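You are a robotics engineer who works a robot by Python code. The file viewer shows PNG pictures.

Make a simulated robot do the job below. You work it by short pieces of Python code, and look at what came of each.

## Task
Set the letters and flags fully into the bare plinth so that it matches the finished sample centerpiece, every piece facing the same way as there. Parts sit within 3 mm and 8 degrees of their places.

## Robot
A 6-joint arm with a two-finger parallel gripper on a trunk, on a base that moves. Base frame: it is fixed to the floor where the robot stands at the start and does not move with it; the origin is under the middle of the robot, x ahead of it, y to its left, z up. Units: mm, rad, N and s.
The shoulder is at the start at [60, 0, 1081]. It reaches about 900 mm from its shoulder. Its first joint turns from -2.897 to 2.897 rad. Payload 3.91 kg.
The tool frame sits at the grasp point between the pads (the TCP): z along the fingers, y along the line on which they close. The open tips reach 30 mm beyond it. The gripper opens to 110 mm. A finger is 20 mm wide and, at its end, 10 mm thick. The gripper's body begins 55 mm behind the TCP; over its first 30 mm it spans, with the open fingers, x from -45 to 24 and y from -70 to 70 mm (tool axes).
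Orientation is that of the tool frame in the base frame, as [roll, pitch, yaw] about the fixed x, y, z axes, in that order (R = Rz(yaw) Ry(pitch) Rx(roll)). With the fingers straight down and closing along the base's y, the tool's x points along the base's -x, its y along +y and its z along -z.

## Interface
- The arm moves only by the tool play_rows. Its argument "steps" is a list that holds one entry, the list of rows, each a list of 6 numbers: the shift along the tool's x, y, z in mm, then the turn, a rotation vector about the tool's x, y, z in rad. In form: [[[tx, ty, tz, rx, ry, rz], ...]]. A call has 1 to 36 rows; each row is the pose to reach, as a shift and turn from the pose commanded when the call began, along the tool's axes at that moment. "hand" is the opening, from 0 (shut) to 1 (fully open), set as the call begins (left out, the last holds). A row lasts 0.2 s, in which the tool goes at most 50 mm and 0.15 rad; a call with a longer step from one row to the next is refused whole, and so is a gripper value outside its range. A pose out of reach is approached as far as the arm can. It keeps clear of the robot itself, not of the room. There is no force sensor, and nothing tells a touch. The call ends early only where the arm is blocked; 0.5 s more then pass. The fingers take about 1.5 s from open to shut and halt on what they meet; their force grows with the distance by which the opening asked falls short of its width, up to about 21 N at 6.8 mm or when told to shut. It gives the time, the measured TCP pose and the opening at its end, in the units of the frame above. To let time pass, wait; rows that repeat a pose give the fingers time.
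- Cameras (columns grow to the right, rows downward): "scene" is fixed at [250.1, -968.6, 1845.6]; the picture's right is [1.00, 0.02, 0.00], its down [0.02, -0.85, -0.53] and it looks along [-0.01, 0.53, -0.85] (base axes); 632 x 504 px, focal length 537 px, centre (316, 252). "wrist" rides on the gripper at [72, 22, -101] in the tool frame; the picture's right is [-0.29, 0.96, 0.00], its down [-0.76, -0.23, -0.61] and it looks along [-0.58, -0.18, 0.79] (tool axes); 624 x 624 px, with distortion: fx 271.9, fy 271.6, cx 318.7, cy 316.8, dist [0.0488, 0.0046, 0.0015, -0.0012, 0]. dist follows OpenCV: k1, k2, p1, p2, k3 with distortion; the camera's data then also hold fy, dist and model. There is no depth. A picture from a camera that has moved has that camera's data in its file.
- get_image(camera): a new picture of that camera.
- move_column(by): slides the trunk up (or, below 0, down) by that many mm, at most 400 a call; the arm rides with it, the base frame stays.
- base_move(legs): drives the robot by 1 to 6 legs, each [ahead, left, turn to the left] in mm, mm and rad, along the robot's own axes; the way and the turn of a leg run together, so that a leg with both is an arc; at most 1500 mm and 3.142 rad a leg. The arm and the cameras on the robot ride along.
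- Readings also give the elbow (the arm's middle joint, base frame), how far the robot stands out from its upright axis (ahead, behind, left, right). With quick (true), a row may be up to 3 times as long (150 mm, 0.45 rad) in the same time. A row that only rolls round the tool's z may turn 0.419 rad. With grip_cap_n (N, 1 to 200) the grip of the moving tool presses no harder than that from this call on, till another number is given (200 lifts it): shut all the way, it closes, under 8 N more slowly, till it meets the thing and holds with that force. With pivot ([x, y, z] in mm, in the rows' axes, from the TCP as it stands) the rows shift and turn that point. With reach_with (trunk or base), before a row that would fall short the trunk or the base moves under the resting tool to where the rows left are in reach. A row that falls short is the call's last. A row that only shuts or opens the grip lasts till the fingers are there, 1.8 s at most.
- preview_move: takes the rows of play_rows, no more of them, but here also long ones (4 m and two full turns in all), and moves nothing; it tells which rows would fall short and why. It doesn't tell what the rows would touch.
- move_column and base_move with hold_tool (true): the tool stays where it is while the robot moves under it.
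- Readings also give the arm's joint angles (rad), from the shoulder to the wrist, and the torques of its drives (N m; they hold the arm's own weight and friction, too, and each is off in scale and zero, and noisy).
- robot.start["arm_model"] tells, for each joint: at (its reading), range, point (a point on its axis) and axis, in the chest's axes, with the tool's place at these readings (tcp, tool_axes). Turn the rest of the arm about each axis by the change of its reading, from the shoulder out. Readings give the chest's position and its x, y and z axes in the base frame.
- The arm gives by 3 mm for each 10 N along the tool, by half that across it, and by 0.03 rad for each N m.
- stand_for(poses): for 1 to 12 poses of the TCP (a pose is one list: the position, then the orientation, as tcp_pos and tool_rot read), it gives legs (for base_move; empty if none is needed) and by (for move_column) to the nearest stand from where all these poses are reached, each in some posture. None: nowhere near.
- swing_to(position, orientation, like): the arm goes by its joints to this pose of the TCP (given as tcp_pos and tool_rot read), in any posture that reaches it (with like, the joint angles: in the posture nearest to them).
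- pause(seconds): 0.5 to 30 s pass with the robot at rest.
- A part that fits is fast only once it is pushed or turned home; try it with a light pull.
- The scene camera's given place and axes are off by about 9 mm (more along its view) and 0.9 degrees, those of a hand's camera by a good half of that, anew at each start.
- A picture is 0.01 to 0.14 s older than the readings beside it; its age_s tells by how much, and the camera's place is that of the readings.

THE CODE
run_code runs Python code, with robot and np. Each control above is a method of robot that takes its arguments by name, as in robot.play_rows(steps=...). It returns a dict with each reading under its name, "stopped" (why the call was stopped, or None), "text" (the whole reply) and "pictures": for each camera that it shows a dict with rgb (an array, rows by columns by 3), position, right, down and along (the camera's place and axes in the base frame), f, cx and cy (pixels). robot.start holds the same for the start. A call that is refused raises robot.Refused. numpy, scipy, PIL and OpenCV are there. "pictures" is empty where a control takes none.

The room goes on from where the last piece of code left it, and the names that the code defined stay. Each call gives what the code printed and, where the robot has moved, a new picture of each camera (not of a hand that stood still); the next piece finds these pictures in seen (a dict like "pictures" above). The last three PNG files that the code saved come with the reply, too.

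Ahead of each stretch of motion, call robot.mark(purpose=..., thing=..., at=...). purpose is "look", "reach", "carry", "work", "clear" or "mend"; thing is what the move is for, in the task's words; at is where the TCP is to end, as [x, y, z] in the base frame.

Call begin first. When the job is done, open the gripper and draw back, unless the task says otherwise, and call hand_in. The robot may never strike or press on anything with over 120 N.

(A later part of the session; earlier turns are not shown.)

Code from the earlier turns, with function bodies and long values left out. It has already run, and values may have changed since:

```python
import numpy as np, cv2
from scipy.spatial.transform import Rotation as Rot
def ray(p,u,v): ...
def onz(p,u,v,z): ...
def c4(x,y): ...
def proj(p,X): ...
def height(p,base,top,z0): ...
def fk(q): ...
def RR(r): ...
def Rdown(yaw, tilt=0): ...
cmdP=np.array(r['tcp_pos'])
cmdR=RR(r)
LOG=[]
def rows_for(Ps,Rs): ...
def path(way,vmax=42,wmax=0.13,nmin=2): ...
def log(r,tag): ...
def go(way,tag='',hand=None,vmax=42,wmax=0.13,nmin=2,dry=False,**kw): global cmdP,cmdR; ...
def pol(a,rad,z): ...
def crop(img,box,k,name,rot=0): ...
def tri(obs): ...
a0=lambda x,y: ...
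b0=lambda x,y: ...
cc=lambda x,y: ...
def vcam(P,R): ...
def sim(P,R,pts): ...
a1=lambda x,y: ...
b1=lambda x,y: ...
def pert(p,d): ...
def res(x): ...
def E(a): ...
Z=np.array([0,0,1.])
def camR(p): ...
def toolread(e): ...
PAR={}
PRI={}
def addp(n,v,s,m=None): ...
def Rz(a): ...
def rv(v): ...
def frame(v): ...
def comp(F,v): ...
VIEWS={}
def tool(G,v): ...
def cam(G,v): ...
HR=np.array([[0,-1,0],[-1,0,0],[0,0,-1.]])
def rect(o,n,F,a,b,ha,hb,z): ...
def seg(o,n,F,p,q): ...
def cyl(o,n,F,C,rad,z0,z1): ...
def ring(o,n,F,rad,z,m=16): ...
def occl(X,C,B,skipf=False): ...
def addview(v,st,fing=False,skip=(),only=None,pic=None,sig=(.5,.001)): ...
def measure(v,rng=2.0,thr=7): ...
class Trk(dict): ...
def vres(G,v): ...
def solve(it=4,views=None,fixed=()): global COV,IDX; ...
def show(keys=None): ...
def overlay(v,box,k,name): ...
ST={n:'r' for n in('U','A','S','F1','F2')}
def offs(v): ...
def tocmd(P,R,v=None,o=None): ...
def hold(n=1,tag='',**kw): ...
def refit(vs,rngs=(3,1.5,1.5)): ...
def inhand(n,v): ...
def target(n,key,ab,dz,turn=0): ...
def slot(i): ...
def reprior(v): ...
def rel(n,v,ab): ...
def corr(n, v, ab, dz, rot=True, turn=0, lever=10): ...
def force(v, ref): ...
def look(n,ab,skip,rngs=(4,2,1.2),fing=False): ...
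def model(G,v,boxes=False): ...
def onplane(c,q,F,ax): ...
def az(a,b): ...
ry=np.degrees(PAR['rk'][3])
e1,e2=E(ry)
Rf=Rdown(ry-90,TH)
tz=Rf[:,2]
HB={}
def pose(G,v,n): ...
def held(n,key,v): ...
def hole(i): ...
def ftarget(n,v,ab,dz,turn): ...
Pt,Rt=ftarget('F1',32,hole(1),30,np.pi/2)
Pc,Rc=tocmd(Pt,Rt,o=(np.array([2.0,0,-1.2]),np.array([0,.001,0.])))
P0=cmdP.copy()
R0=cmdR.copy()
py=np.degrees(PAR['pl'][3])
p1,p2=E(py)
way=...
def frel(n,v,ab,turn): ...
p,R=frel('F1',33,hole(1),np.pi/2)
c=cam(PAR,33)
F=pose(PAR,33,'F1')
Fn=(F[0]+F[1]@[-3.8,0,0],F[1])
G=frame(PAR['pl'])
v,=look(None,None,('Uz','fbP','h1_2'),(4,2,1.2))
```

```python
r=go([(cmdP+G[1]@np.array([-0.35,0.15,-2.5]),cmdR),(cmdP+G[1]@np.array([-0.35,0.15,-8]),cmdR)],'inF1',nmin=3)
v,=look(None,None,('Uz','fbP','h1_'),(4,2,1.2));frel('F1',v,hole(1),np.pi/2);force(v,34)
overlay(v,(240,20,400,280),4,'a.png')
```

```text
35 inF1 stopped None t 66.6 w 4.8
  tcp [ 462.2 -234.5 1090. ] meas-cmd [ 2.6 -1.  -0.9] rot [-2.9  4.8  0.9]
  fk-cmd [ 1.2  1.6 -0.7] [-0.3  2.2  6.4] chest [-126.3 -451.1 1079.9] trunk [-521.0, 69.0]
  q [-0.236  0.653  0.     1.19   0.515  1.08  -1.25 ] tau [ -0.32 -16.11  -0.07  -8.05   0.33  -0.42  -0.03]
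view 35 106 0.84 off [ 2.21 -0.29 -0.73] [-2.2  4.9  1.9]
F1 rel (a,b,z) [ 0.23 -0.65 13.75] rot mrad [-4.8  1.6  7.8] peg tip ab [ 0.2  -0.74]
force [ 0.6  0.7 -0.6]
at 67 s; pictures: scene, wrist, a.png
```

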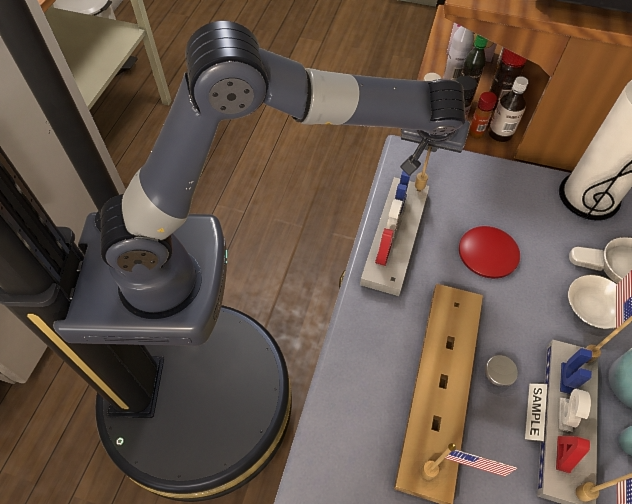

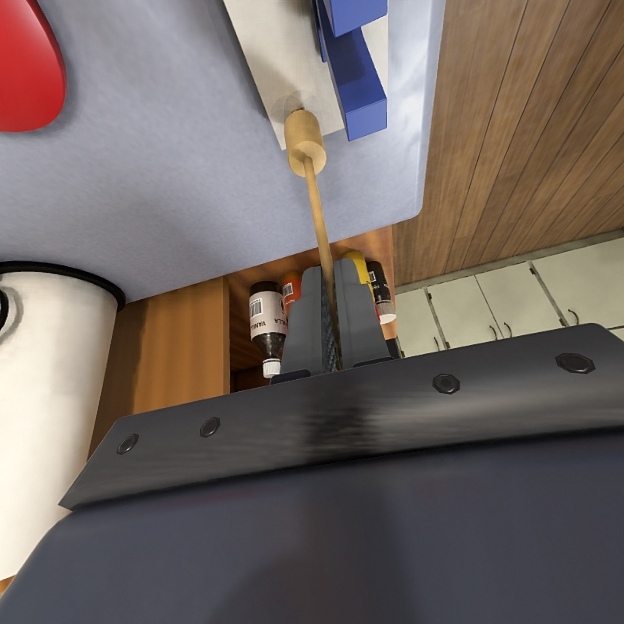

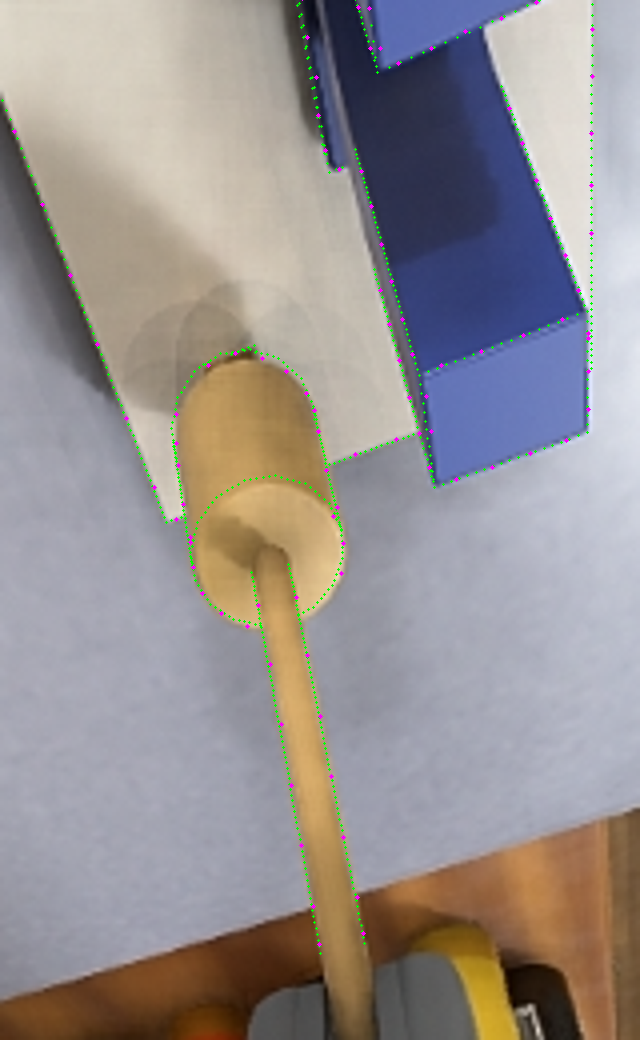

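```python
held('F1','h2',35);PRI['F1h2'][1][2]=.7;VIEWS[35]['st']['F1']='h2';refit([35],(3,2,1.2));show(['F1h2']);p,R=frel('F1',35,hole(1),np.pi/2)
assert p[2]<17
robot.mark(purpose="work",thing="near flag",at=[float(x) for x in Pt-Z*30])
r=go([(cmdP+G[1]@np.array([-0.1,0.5,-p[2]-3]),cmdR)],'homeF1',nmin=4)
held('F1','h3',35)
v,=look(None,None,('Uz','fbP','h1_'),(4,2,1.2));frel('F1',v,hole(1),np.pi/2);force(v,34);show(['F1h3'])
overlay(v,(240,20,400,280),4,'a.png')
```

```text
view 35 113 0.61 off [ 2.21 -0.29 -0.73] [-2.2  4.9  1.9]
F1h2 1.25 -0.00 -0.01 0.0000 -0.0033 -0.0001  +- 0.27 0.06 0.44 0.0010 0.0042 0.0197
F1 rel (a,b,z) [ 0.22  0.61 13.72] rot mrad [-1.5  1.7  7.7] peg tip ab [0.19 0.58]
36 homeF1 stopped None t 67.6 w 4.8
  tcp [ 461.1 -233.8 1077. ] meas-cmd [ 1.4 -0.8  2.9] rot [0.2 1.1 0.3]
  fk-cmd [1.4 0.9 1.8] [-0.3 -0.4  5.1] chest [-126.4 -451.1 1080. ] trunk [-521.0, 69.0]
  q [-0.236  0.667  0.     1.213  0.525  1.045 -1.271] tau [ -0.28 -13.16  -0.03  -5.85   0.07  -0.27  -0.05]
view 36 120 0.7 off [ 1.82 -0.49  2.18] [-1.8  2.3  2.3]
F1 rel (a,b,z) [ 0.06  0.79 -0.3 ] rot mrad [-3.9  1.1  8.2] peg tip ab [0.04 0.72]
force [1.1 0.9 4.7]
F1h3 -0.16 0.08 -0.21 0.0019 0.0036 0.0000  +- 0.31 0.06 0.48 0.0010 0.0042 0.0196
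at 68 s; pictures: scene, wrist, a.png
```

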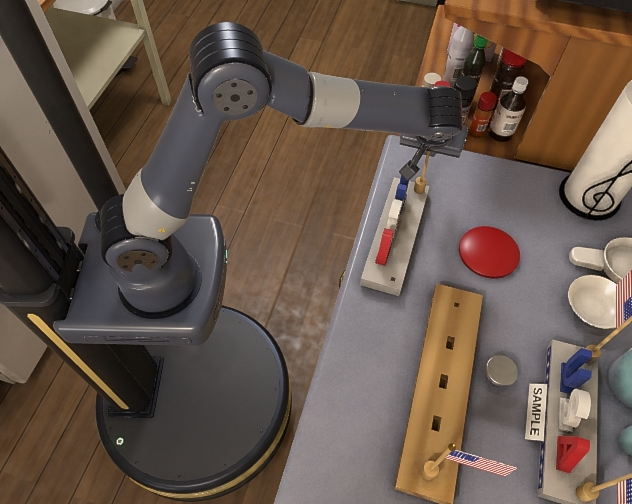

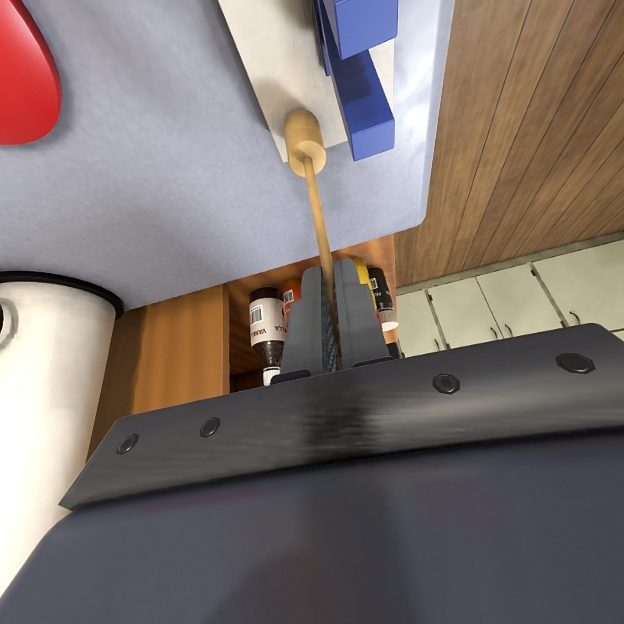

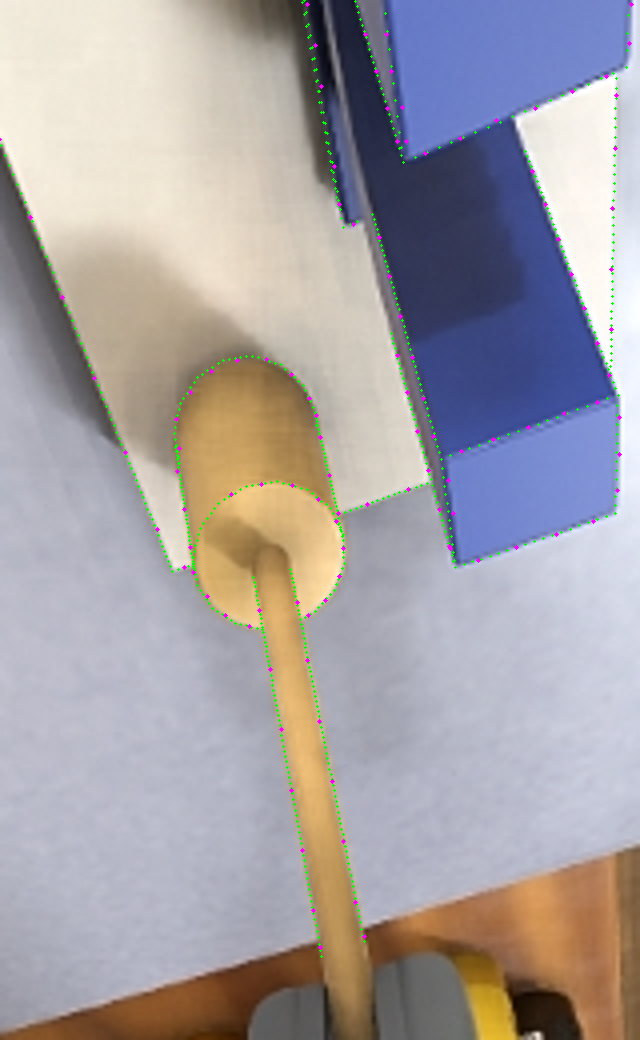

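```python
robot.mark(purpose="clear",thing="near flag",at=[float(x) for x in cmdP-cmdR[:,2]*45-p2*18])
r=go([(cmdP+Z*2.5,cmdR)],'openF1',hand=0.36,nmin=3)
addp('F1p',[hole(1)[0],hole(1)[1],0,0,0,np.pi/2],np.array([1,1,.5,.02,.02,.03]));ST['F1']='p'
v,=look(None,None,('Uz','fbP','h1_'),(3,1.5),True);frel('F1',v,hole(1),np.pi/2)
assert r['width']>30
FF=comp(frame(PAR['rk']),PAR['F2r']);Pg=FF[0]+Z*127-14*tz;OFF=np.array([1.5,-.3,-1.6])
pre=Pg-tz*45-e1*18-OFF;P0=cmdP.copy();R0=cmdR.copy();t1=R0[:,2]
way=[(P0-t1*22-p2*4,R0),(P0-t1*48-p2*35,R0),(np.array([410,-480,1130]),Rdown(30,28)),(pre-e1*28+e2*55+Z*6,Rdown(ry-83,30)),(pre-e1*14+e2*6+Z*3,Rf),(pre,Rf)]
print(path(way,42,.14)[0].round());go(way,dry=True,vmax=42,wmax=.14)
robot.mark(purpose="reach",thing="far flag",at=[float(x) for x in Pg])
r=go(way,'preF2',vmax=42,wmax=.14)
v,=look(None,None,('Uz','fbP'),(4,2,1.2),True);show(['F2r'])
overlay(v,(160,20,500,380),3,'a.png')
c=cam(PAR,v);F=pose(PAR,v,'F2');P,R=tool(PAR,v);print(R.T@(F[0]+F[1][:,2]*176-P))
```

```text
37 openF1 stopped None t 68.8 w 40.0
  tcp [ 461.5 -231.9 1076.9] meas-cmd [1.8 1.1 0.3] rot [-2.2 -0.  -0.7]
  fk-cmd [ 1.4  1.5 -0.8] [-0.8  1.2  5.6] chest [-126.3 -451.1 1079.9] trunk [-521.0, 69.0]
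  q [-0.237  0.668  0.     1.211  0.524  1.047 -1.269] tau [ -0.51 -15.31  -0.05  -7.85   0.41  -0.25   0.  ]
view 37 148 0.65 off [2.25 0.08 0.15] [-2.1  2.2  2.6]
F1 rel (a,b,z) [0.03 0.53 0.02] rot mrad [-6.7  2.  -0.5] peg tip ab [-0.01  0.41]
[[ 456. -244. 1092.]
 [ 447. -272. 1112.]
 [ 438. -309. 1121.]
 [ 431. -344. 1124.]
 [ 426. -379. 1127.]
 [ 420. -414. 1129.]
 [ 415. -450. 1130.]
 [ 409. -488. 1130.]
 [ 401. -529. 1130.]
 [ 392. -570. 1129.]
 [ 383. -613. 1128.]
 [ 375. -657. 1127.]
 [ 370. -700. 1125.]
 [ 369. -744. 1123.]
 [ 370. -778. 1121.]
 [ 382. -791. 1118.]]
16 every row is in reach
38 preF2 stopped None t 73.2 w 40.0
  tcp [ 382.8 -791.8 1116.7] meas-cmd [ 1.1 -1.2 -1.3] rot [-2.   4.3 -0.5]
  fk-cmd [ 2.6  1.8 -1. ] [-1.8  5.2  6.2] chest [-126.3 -452.  1081.3] trunk [-521.0, 69.0]
  q [ 0.724  0.518  0.     1.319  0.295  0.852 -0.606] tau [ -0.7  -13.4    0.1   -8.37   0.14  -0.65   0.  ]
view 38 116 0.33 off [ 1.12 -1.24 -1.88] [-2.2  4.4  1.7]
F2r 0.17 -155.00 0.61 0.0009 0.0000 0.0083  +- 0.06 0.12 0.10 0.0011 0.0012 0.0293
[-40.43731136   0.7696008   25.24077351]
at 73 s; pictures: scene, wrist, a.png
```

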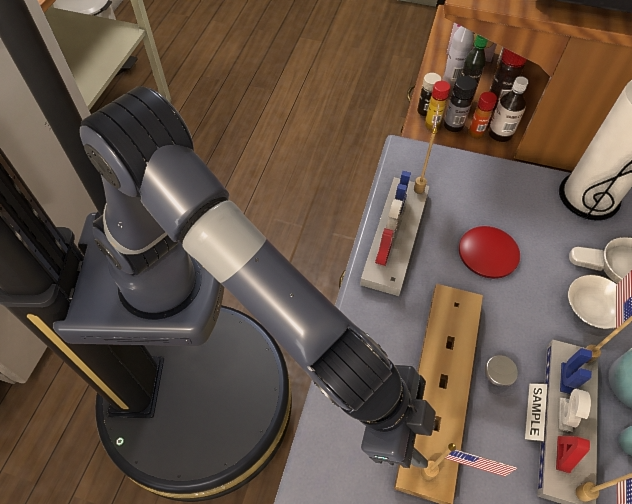

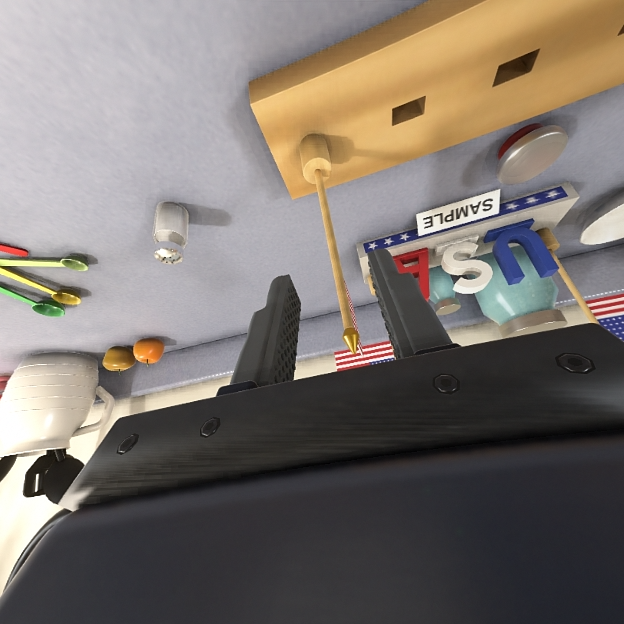

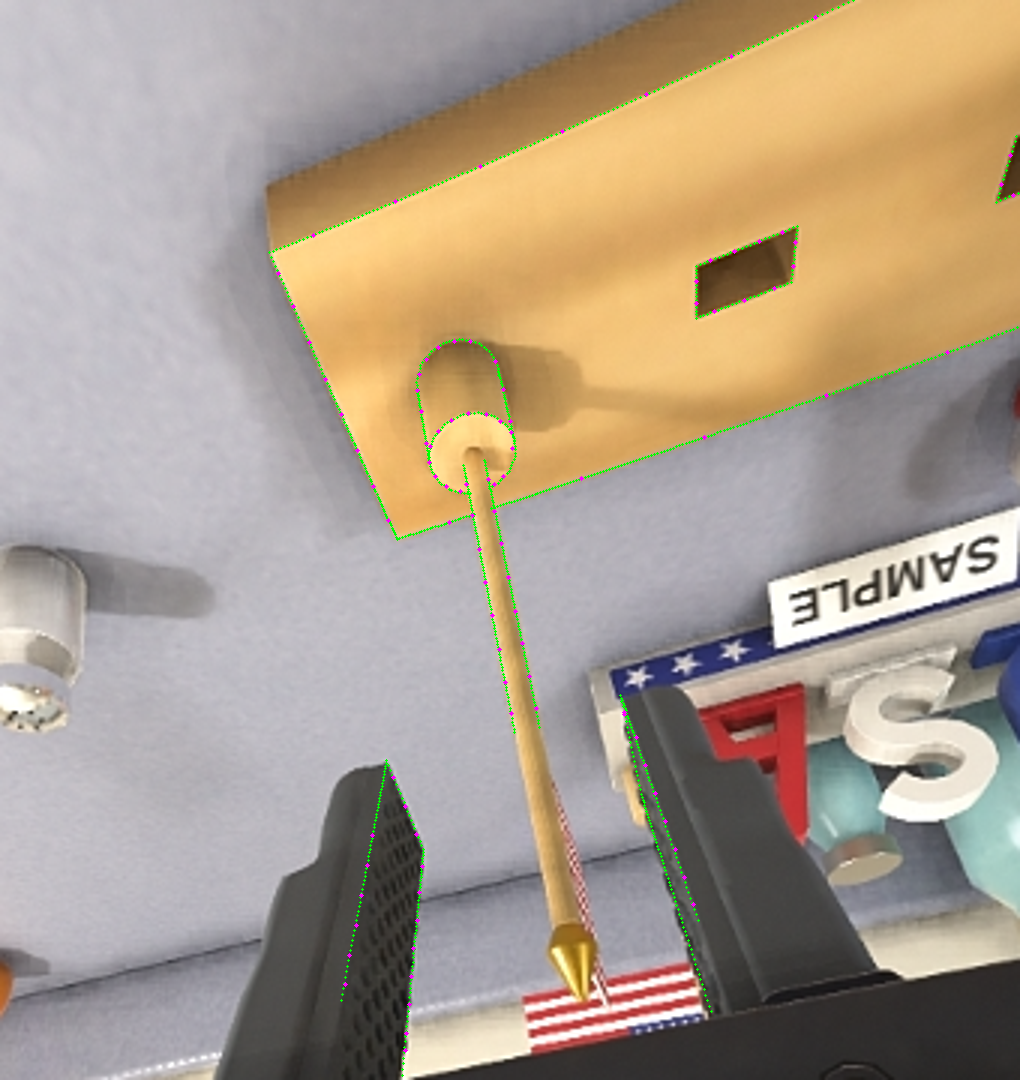

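```python
Pg=F[0]+F[1][:,2]*126.5-14*tz
Pc,Rc=tocmd(Pg,Rf,o=(offs(38)[0]+np.array([.6,.3,0]),offs(38)[1]*.7))
r=go([(Pc-tz*18-e1*2,Rc),(Pc,Rc)],'atF2',vmax=20)
v,=look(None,None,('Uz','fbP'),(3,1.5),True)
F=pose(PAR,v,'F2');P,R=tool(PAR,v);q=R.T@(F[0]+F[1][:,2]*127-P);print('pole in tool',q)
assert abs(q[1])<2 and abs(q[0])<3
held('F2','h',v)
r=hold(1,'gripF2',hand=0.0)
v,=look(None,None,('Uz','fbP'),(4,2,1.2));show(['F2h']);F=pose(PAR,v,'F2');G=frame(PAR['rk']);print(G[1].T@(F[0]-G[0]),Rot.from_matrix(G[1].T@F[1]).as_rotvec())
overlay(v,(230,80,430,380),3,'a.png')
```

```text
39 atF2 stopped None t 74.2 w 40.0
  tcp [ 422.  -800.8 1076.5] meas-cmd [ 1.5  0.1 -2.3] rot [-2.4  1.9  3.1]
  fk-cmd [3.4 1.8 0.2] [-3.7 -0.5  6.3] chest [-126.1 -452.  1081.4] trunk [-521.0, 69.0]
  q [ 0.689  0.649  0.     1.239  0.297  0.787 -0.586] tau [ -0.36 -15.91   0.03  -7.66   0.21  -0.67  -0.05]
view 39 125 0.39 off [ 1.98 -0.91 -1.73] [-2.3  1.2  2.9]
pole in tool [ 0.06083655  0.04136026 13.55962702]
40 gripF2 stopped None t 75.1 w 4.9
  tcp [ 422.  -802.  1075.6] meas-cmd [ 1.5 -1.1 -3.2] rot [-2.4  1.9  3.1]
  fk-cmd [ 2.4  1.3 -1.8] [-1.4  2.2  5.7] chest [-126.1 -452.1 1081.3] trunk [-521.0, 69.0]
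  q [ 0.691  0.651  0.     1.241  0.298  0.787 -0.588] tau [-6.300e-01 -1.583e+01  1.000e-02 -7.960e+00  1.700e-01 -5.700e-01
 -3.000e-02]
view 40 95 0.28 off [ 1.58 -1.18 -2.31] [-2.2  1.9  2.8]
F2h 0.52 -0.15 0.37 -0.0001 -0.0008 -0.0005  +- 0.29 0.08 0.49 0.0010 0.0037 0.0198
[   0.27305027 -155.53966456    0.43706236] [-0.00023168 -0.00046933  0.00566665]
at 75 s; pictures: scene, wrist, a.png
```

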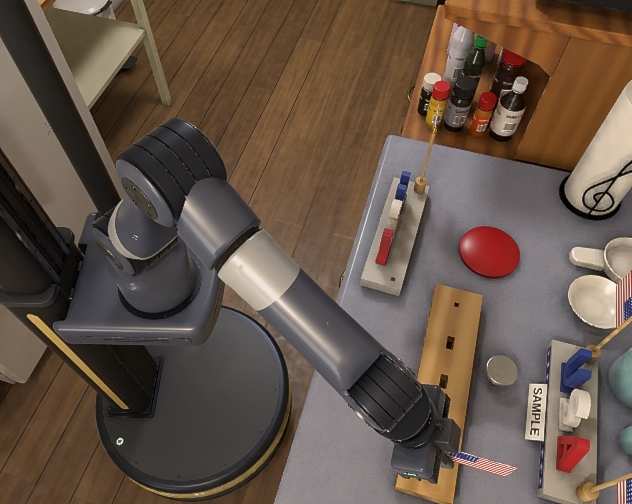

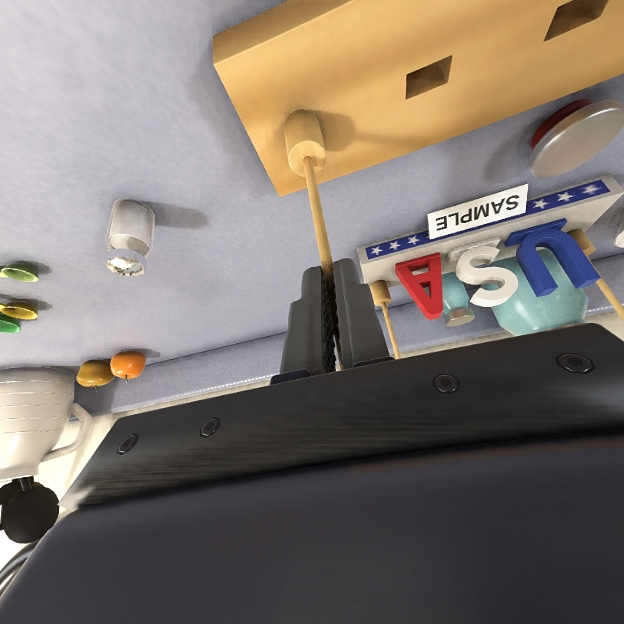

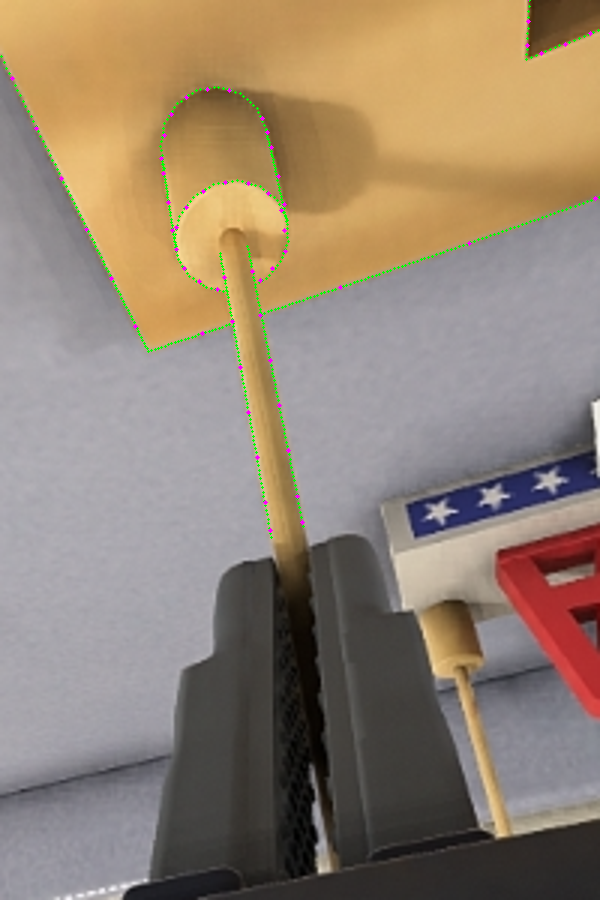

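```python
Pt,Rt=ftarget('F2',40,hole(2),30,-np.pi/2);Pc,Rc=tocmd(Pt,Rt,o=(np.array([1.7,0.3,-.6]),np.array([0,.002,0.001])))
P0=cmdP.copy();R0=cmdR.copy()
way=[(P0+Z*30,R0),(P0+Z*52+e2*24-e1*8,Rz(-.08)@R0),((P0+Pc)/2+Z*40,Rz(-.78)@R0),(Pc+p1*8-p2*28+Z*12,Rz(.08)@Rc),(Pc,Rc)]
print(path(way,32,.13)[0].round());go(way,dry=True,vmax=32)
robot.mark(purpose="carry",thing="far flag",at=[float(x) for x in Pt-Z*30])
r=go(way,'hoverF2',vmax=32)
v,=look(None,None,('Uz','fbP','h2_0'),(4,2,1.2));show(['F2h','pl']);p,R=frel('F2',v,hole(2),-np.pi/2)
overlay(v,(180,0,420,300),4,'a.png');crop(LOG[v]['pic']['rgb'],(275,80,325,125),20,'b.png')
```

```text
[[ 421. -801. 1095.]
 [ 420. -796. 1119.]
 [ 419. -766. 1131.]
 [ 417. -737. 1132.]
 [ 414. -707. 1132.]
 [ 412. -677. 1133.]
 [ 410. -646. 1133.]
 [ 407. -617. 1133.]
 [ 404. -590. 1132.]
 [ 401. -564. 1131.]
 [ 398. -537. 1128.]
 [ 395. -511. 1125.]
 [ 394. -483. 1120.]
 [ 394. -459. 1114.]
 [ 395. -445. 1107.]]
15 every row is in reach
41 hoverF2 stopped None t 78.6 w 4.9
  tcp [ 397.4 -444.6 1105.2] meas-cmd [ 2.8  0.  -1.7] rot [ 3.7  2.2 -0.1]
  fk-cmd [ 2.1  1.9 -1.7] [5.4 1.6 2.9] chest [-126.4 -450.9 1080. ] trunk [-521.0, 69.0]
  q [-0.209  0.616  0.     1.201 -0.447  1.595  2.133] tau [ -0.49 -14.39   0.28  -7.62  -0.69   0.25   0.04]
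view 41 130 0.34 off [ 2.29  0.4  -1.37] [ 4.4  2.2 -0.3]
F2h 0.52 -0.09 0.34 0.0004 0.0011 0.0037  +- 0.23 0.05 0.39 0.0007 0.0029 0.0194
pl 409.43 -333.51 937.96 1.2710  +- 0.11 0.13 0.28 0.0004
F2 rel (a,b,z) [ 0.38  0.86 29.12] rot mrad [6.1 0.9 3. ] peg tip ab [0.37 0.97]
at 79 s; pictures: scene, wrist, a.png, b.png
```

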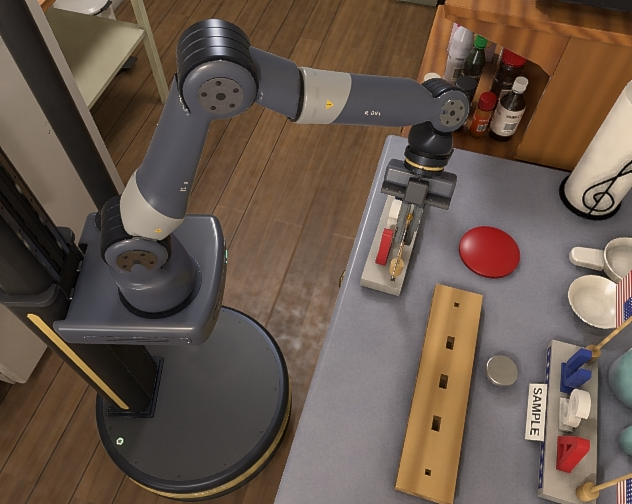

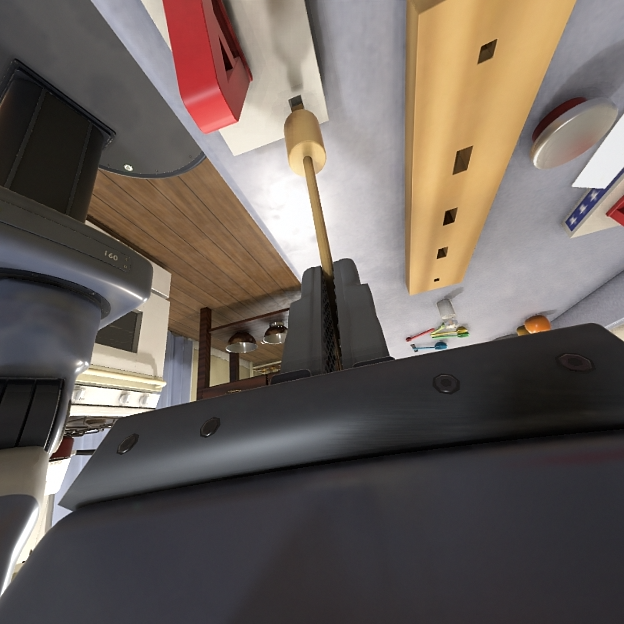

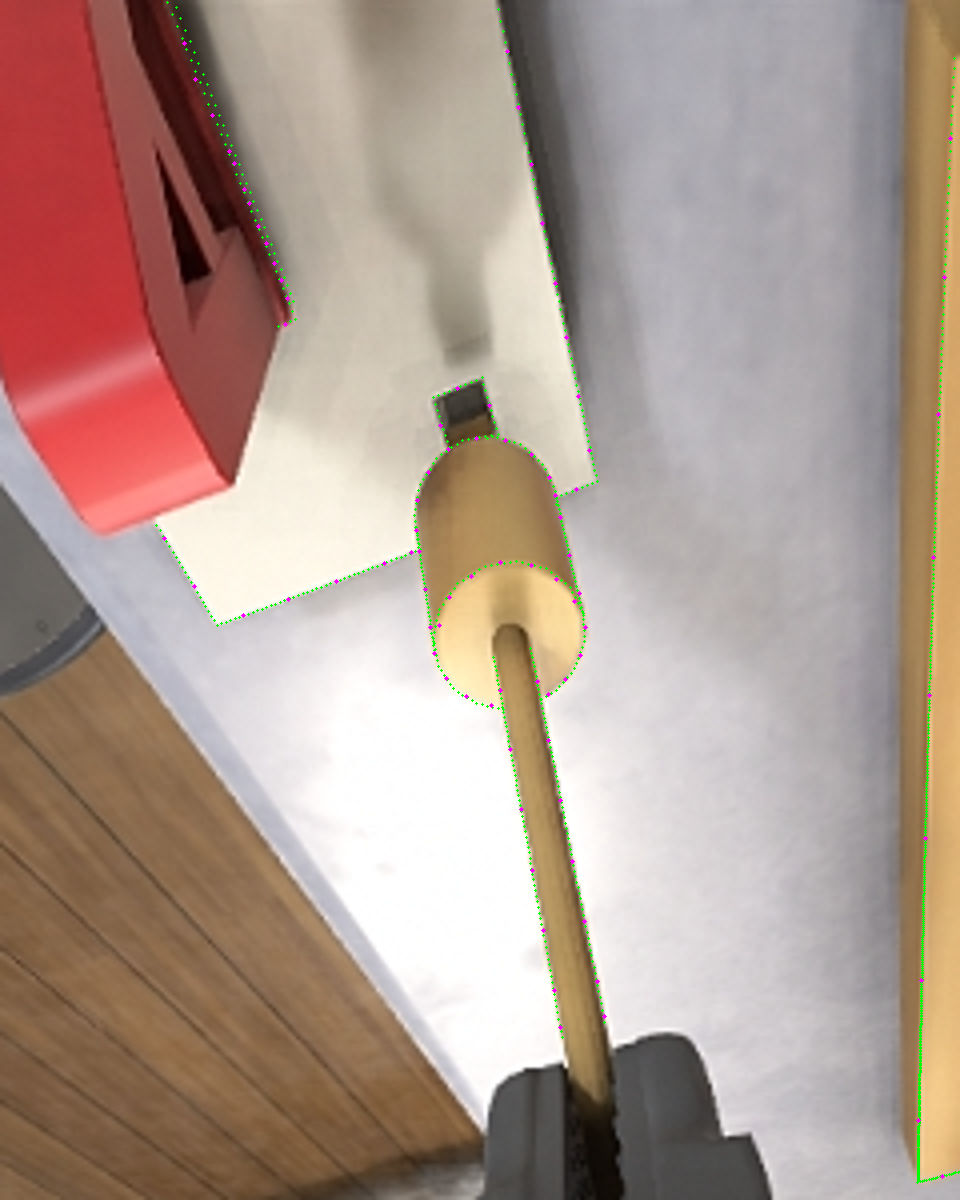

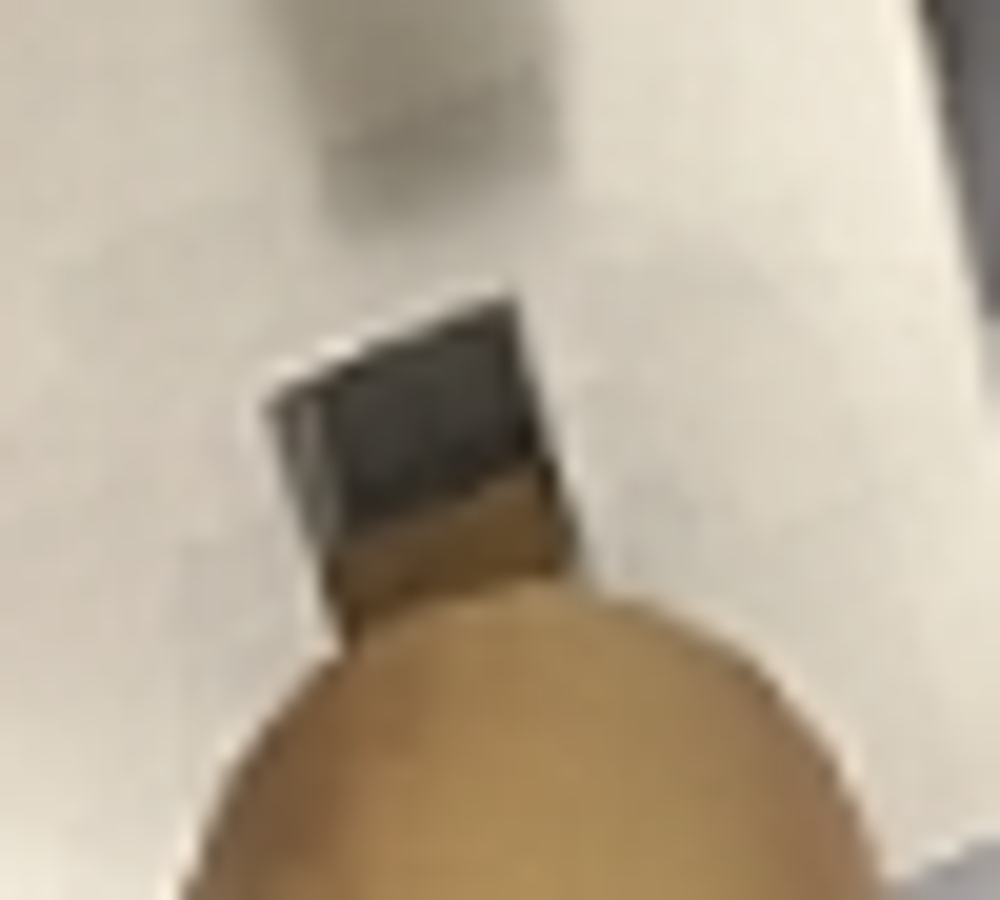

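```python
G=frame(PAR['pl'])
r=go([(cmdP+G[1]@np.array([-0.3,-0.8,22.3-p[2]]),cmdR)],'mouthF2',nmin=3)
v,=look(None,None,('Uz','fbP','h2_0'),(4,2,1.2));p,R=frel('F2',v,hole(2),-np.pi/2)
crop(LOG[v]['pic']['rgb'],(275,80,325,125),20,'b.png')
```

```text
42 mouthF2 stopped None t 80.1 w 4.9
  tcp [ 395.6 -445.6 1099.9] meas-cmd [ 1.5 -0.3 -0.2] rot [ 1.8  2.8 -0.1]
  fk-cmd [ 2.2  0.7 -0.5] [3.6 2.4 1.9] chest [-126.5 -451.  1080. ] trunk [-521.0, 69.0]
  q [-0.206  0.62   0.     1.213 -0.449  1.581  2.138] tau [ -0.32 -15.04  -0.02  -7.35  -0.58   0.05  -0.04]
view 42 130 0.3 off [ 2.08 -0.7   0.28] [ 2.7  2.9 -0.4]
F2 rel (a,b,z) [ 0.21 -1.34 23.9 ] rot mrad [6.  0.9 5.5] peg tip ab [ 0.19 -1.23]
at 80 s; pictures: scene, wrist, b.png
```

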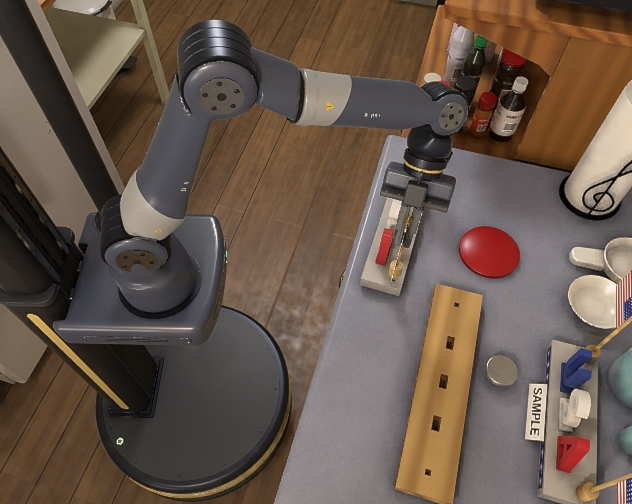

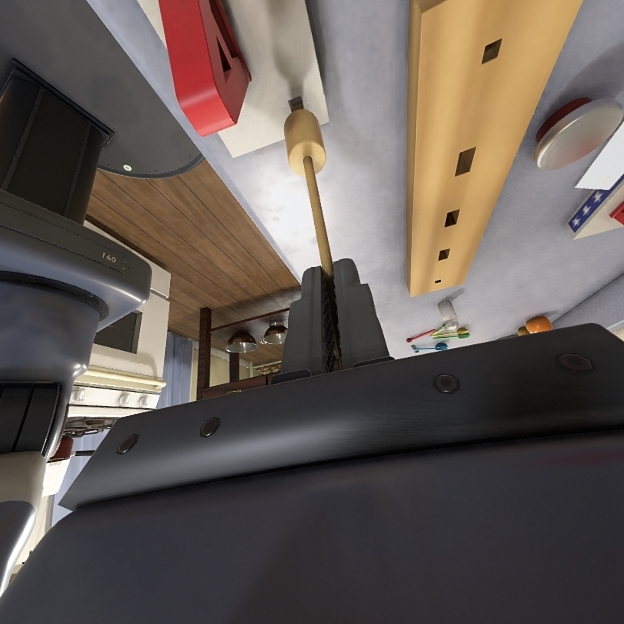

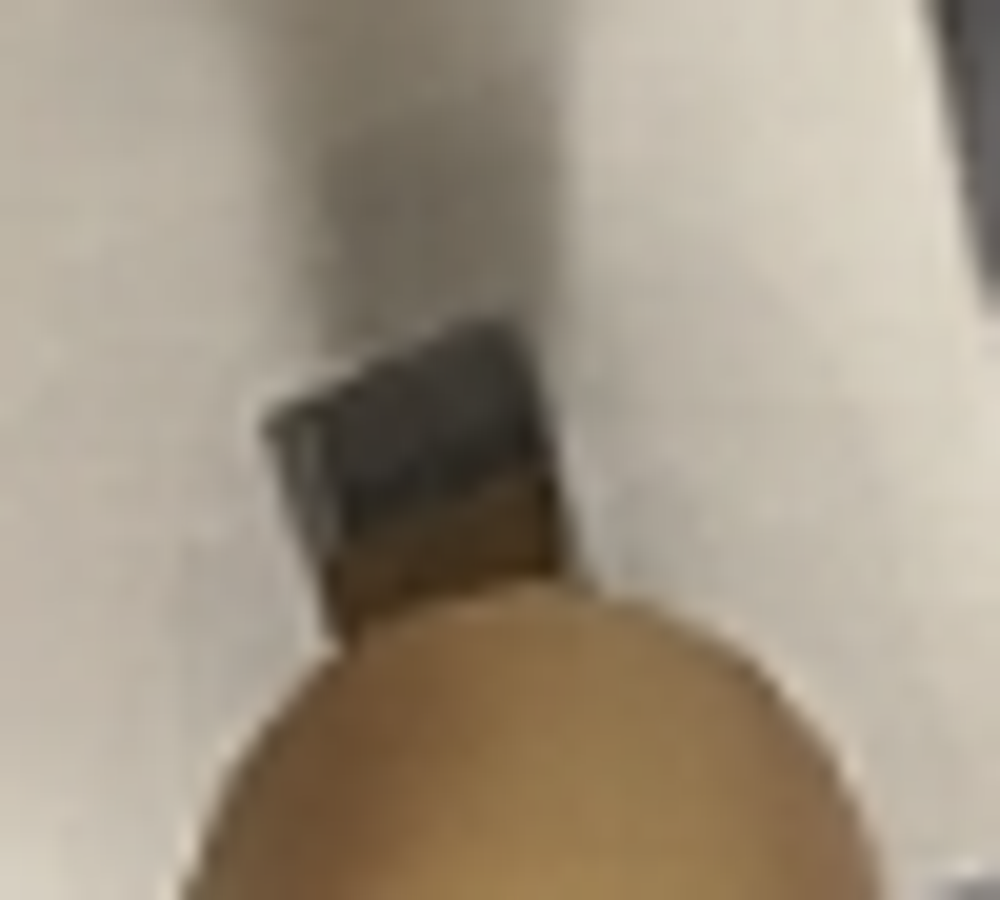

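```python
r=go([(cmdP+G[1]@np.array([-0.1,0.55,-2.6]),cmdR)],'mouthF2b',nmin=2)
v,=look(None,None,('Uz','fbP','h2_0'),(3,1.5,1.2));p,R=frel('F2',v,hole(2),-np.pi/2)
crop(LOG[v]['pic']['rgb'],(275,80,325,125),20,'b.png')
```

```text
43 mouthF2b stopped None t 81.0 w 4.9
  tcp [ 395.5 -445.6 1096.7] meas-cmd [ 1.4 -0.9 -0.8] rot [ 1.8  2.8 -0.1]
  fk-cmd [ 2.1  1.1 -1. ] [3.2 1.9 2.5] chest [-126.4 -450.9 1080. ] trunk [-521.0, 69.0]
  q [-0.208  0.623  0.     1.218 -0.449  1.574  2.143] tau [ -0.08 -15.29  -0.13  -7.34  -0.63   0.09  -0.08]
view 43 132 0.36 off [ 1.76 -0.38 -0.36] [ 2.4  2.8 -0.5]
F2 rel (a,b,z) [-0.23 -0.61 20.63] rot mrad [7.2 0.4 7.5] peg tip ab [-0.24 -0.48]
at 81 s; pictures: scene, wrist, b.png
```

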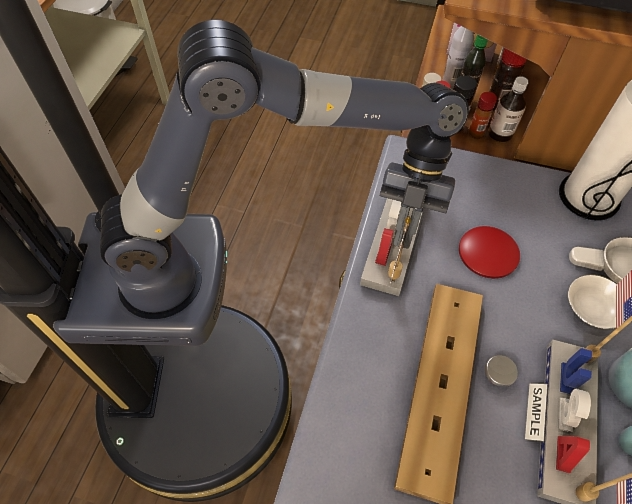

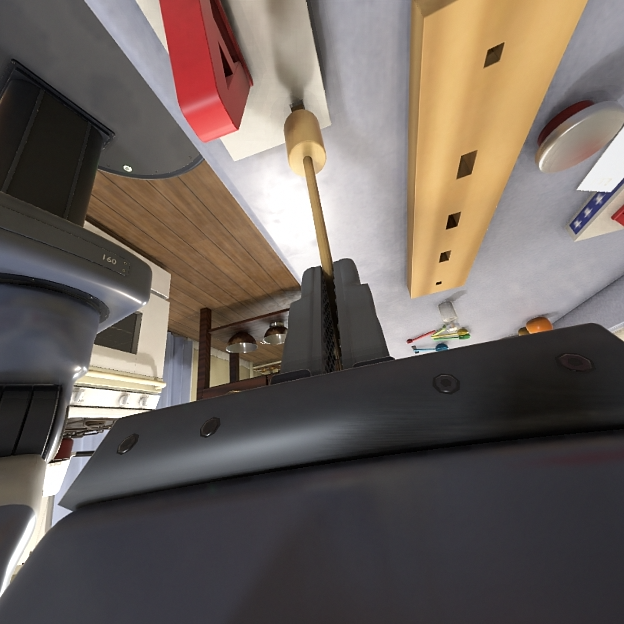

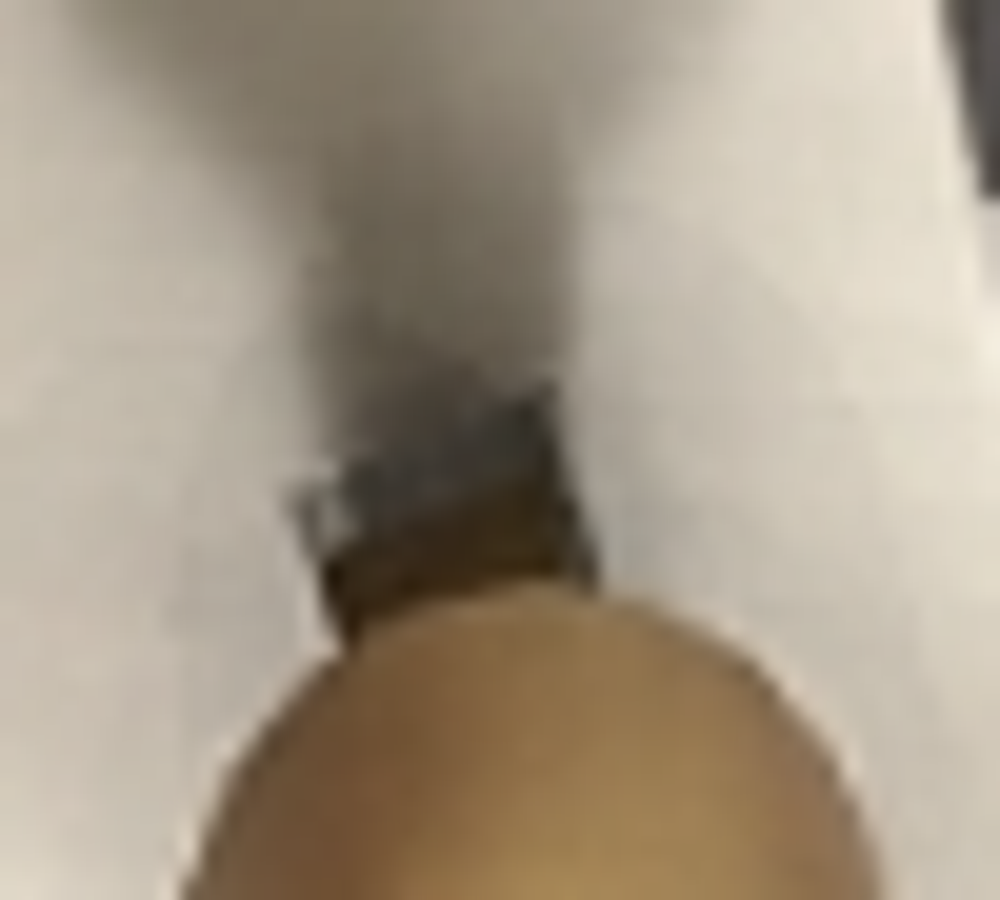

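```python
r=go([(cmdP+G[1]@np.array([0.15,0.25,-7]),cmdR)],'inF2',nmin=3)
held('F2','h2',43);PRI['F2h2'][1][2]=.9
v,=look(None,None,('Uz','fbP','h2_'),(4,2,1.2));p,R=frel('F2',v,hole(2),-np.pi/2);f=force(v,43);show(['F2h2'])
if p[2]<15.5 and f[2]<4 and np.abs(p[:2]).max()<1.5:
    robot.mark(purpose="work",thing="far flag",at=[float(x) for x in Pt-Z*30])
    r=go([(cmdP+G[1]@np.array([0,0,-p[2]-3.2]),cmdR)],'homeF2',nmin=4)
    held('F2','h3',v)
    v,=look(None,None,('Uz','fbP','h2_'),(4,2,1.2));frel('F2',v,hole(2),-np.pi/2);force(v,43);show(['F2h3'])
overlay(v,(180,0,420,300),4,'a.png')
```

```text
44 inF2 stopped None t 81.8 w 4.9
  tcp [ 395.7 -444.6 1090.2] meas-cmd [ 1.4 -0.1 -0.3] rot [ 1.8  2.8 -0.1]
  fk-cmd [ 1.6  1.3 -0.9] [2.7 2.4 2. ] chest [-126.4 -450.9 1080. ] trunk [-521.0, 69.0]
  q [-0.209  0.63   0.     1.229 -0.449  1.559  2.152] tau [ -0.81 -14.69  -0.11  -6.98  -0.64   0.09  -0.03]
view 44 128 0.29 off [ 1.56 -0.11 -0.59] [ 2.2  2.8 -0.3]
F2 rel (a,b,z) [-0.35 -0.27 13.17] rot mrad [12.4 -0.1  9.5] peg tip ab [-0.35 -0.04]
force [ 0.3 -1.3  1.2]
F2h2 0.08 -0.01 -0.21 0.0006 0.0053 0.0018  +- 0.26 0.06 0.42 0.0009 0.0042 0.0197
45 homeF2 stopped None t 82.8 w 4.9
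  tcp [ 395.5 -444.4 1077.2] meas-cmd [1.2 0.1 3.1] rot [-2.1  0.2 -1. ]
  fk-cmd [1.9 0.8 2. ] [-0.4  2.3  0.6] chest [-126.8 -450.9 1080.2] trunk [-521.0, 69.0]
  q [-0.209  0.646  0.     1.248 -0.452  1.529  2.169] tau [-7.500e-01 -1.119e+01 -4.000e-02 -5.130e+00  2.600e-01 -3.900e-01
 -1.000e-02]
view 45 128 0.33 off [ 1.73 -0.34  2.53] [-0.9  1.3 -1.4]
F2 rel (a,b,z) [ 0.22 -0.47 -0.08] rot mrad [21.8 -3.9  8. ] peg tip ab [ 0.29 -0.08]
force [ 0.1 -1.4  8.9]
F2h3 -0.33 0.01 0.01 0.0015 0.0120 -0.0005  +- 0.30 0.07 0.44 0.0010 0.0046 0.0197
at 83 s; pictures: scene, wrist, a.png
```

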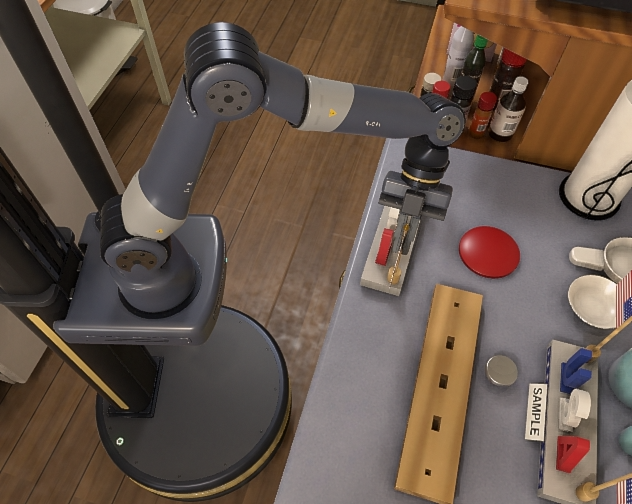

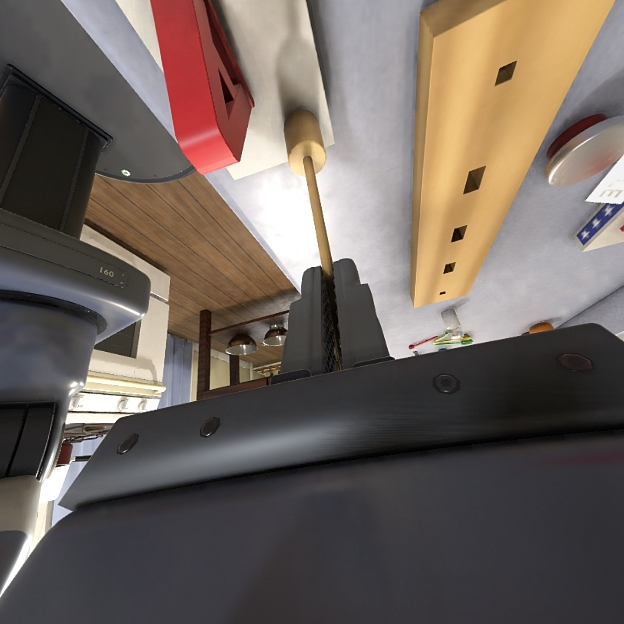

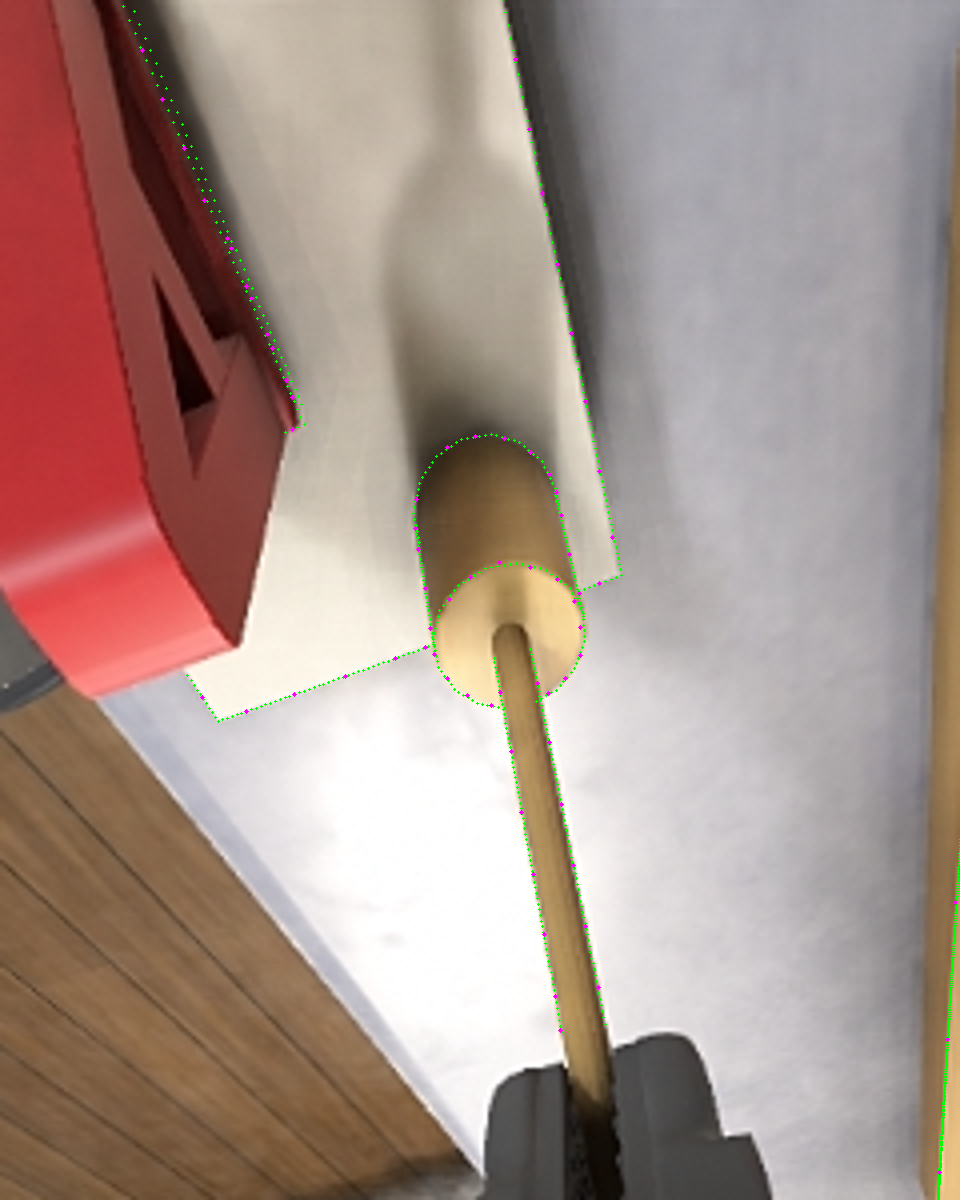

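```python
end=np.array([300,-320,1175.])
robot.mark(purpose="clear",thing="far flag",at=[float(x) for x in end])
r=go([(cmdP+Z*2.8,cmdR)],'openF2',hand=0.40,nmin=3)
addp('F2p',[hole(2)[0],hole(2)[1],0,0,0,-np.pi/2],np.array([1,1,.5,.02,.02,.03]));ST['F2']='p'
v,=look(None,None,('Uz','fbP','h2_'),(3,1.5),True);frel('F2',v,hole(2),-np.pi/2)
assert r['width']>30
P0=cmdP.copy();R0=cmdR.copy();t1=R0[:,2]
way=[(P0-t1*22+p2*4,R0),(P0-t1*55+p2*24,R0),(P0+Z*82+p2*72-p1*45,Rdown(py-180+25,25)),(end,Rdown(py-90,16))]
print(path(way,36,.13)[0].round());go(way,dry=True,vmax=36)
r=go(way,'end',vmax=36)
crop(LOG[-1]['pic']['rgb'],(0,60,624,460),3,'a.png',180)
SE=robot.get_image(camera='scene')['pictures']['scene'];crop(SE['rgb'],(340,90,480,320),6,'b.png')
```

```text
46 openF2 stopped None t 84.5 w 43.8
  tcp [ 395.  -444.4 1076.9] meas-cmd [ 0.7  0.1 -0. ] rot [-1.6  1.9 -0. ]
  fk-cmd [ 1.5  1.3 -0.8] [-2.1  0.2  2.4] chest [-126.4 -450.9 1080. ] trunk [-521.0, 69.0]
  q [-0.211  0.644  0.     1.251 -0.454  1.527  2.171] tau [ -0.32 -15.09   0.13  -7.14  -0.59   0.19  -0.08]
view 46 144 0.56 off [ 1.14 -0.34 -0.62] [-1.6  1.6 -1.2]
F2 rel (a,b,z) [ 0.4   0.48 -0.38] rot mrad [31.2 -0.3 -6.8] peg tip ab [0.41 1.04]
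[[ 397. -435. 1091.]
 [ 405. -411. 1112.]
 [ 409. -390. 1130.]
 [ 399. -378. 1144.]
 [ 384. -369. 1154.]
 [ 372. -362. 1159.]
 [ 362. -355. 1163.]
 [ 352. -348. 1166.]
 [ 343. -342. 1168.]
 [ 334. -336. 1171.]
 [ 325. -331. 1172.]
 [ 317. -326. 1174.]
 [ 309. -323. 1175.]
 [ 303. -321. 1175.]
 [ 300. -320. 1175.]]
15 every row is in reach
47 end stopped None t 88.0 w 43.8
  tcp [ 302.1 -320.1 1175.8] meas-cmd [ 2.1 -0.1  0.8] rot [ 4.   1.1 -2.8]
  fk-cmd [ 1.9  0.9 -1.5] [ 2.5  3.5 -0.5] chest [-127.  -451.1 1080.5] trunk [-521.0, 69.0]
  q [-0.438  0.133  0.     1.571 -0.194  1.236  0.784] tau [-0.71 -6.92  0.14 -8.29 -0.23 -0.28  0.  ]
at 88 s; pictures: scene, wrist, a.png, b.png
```

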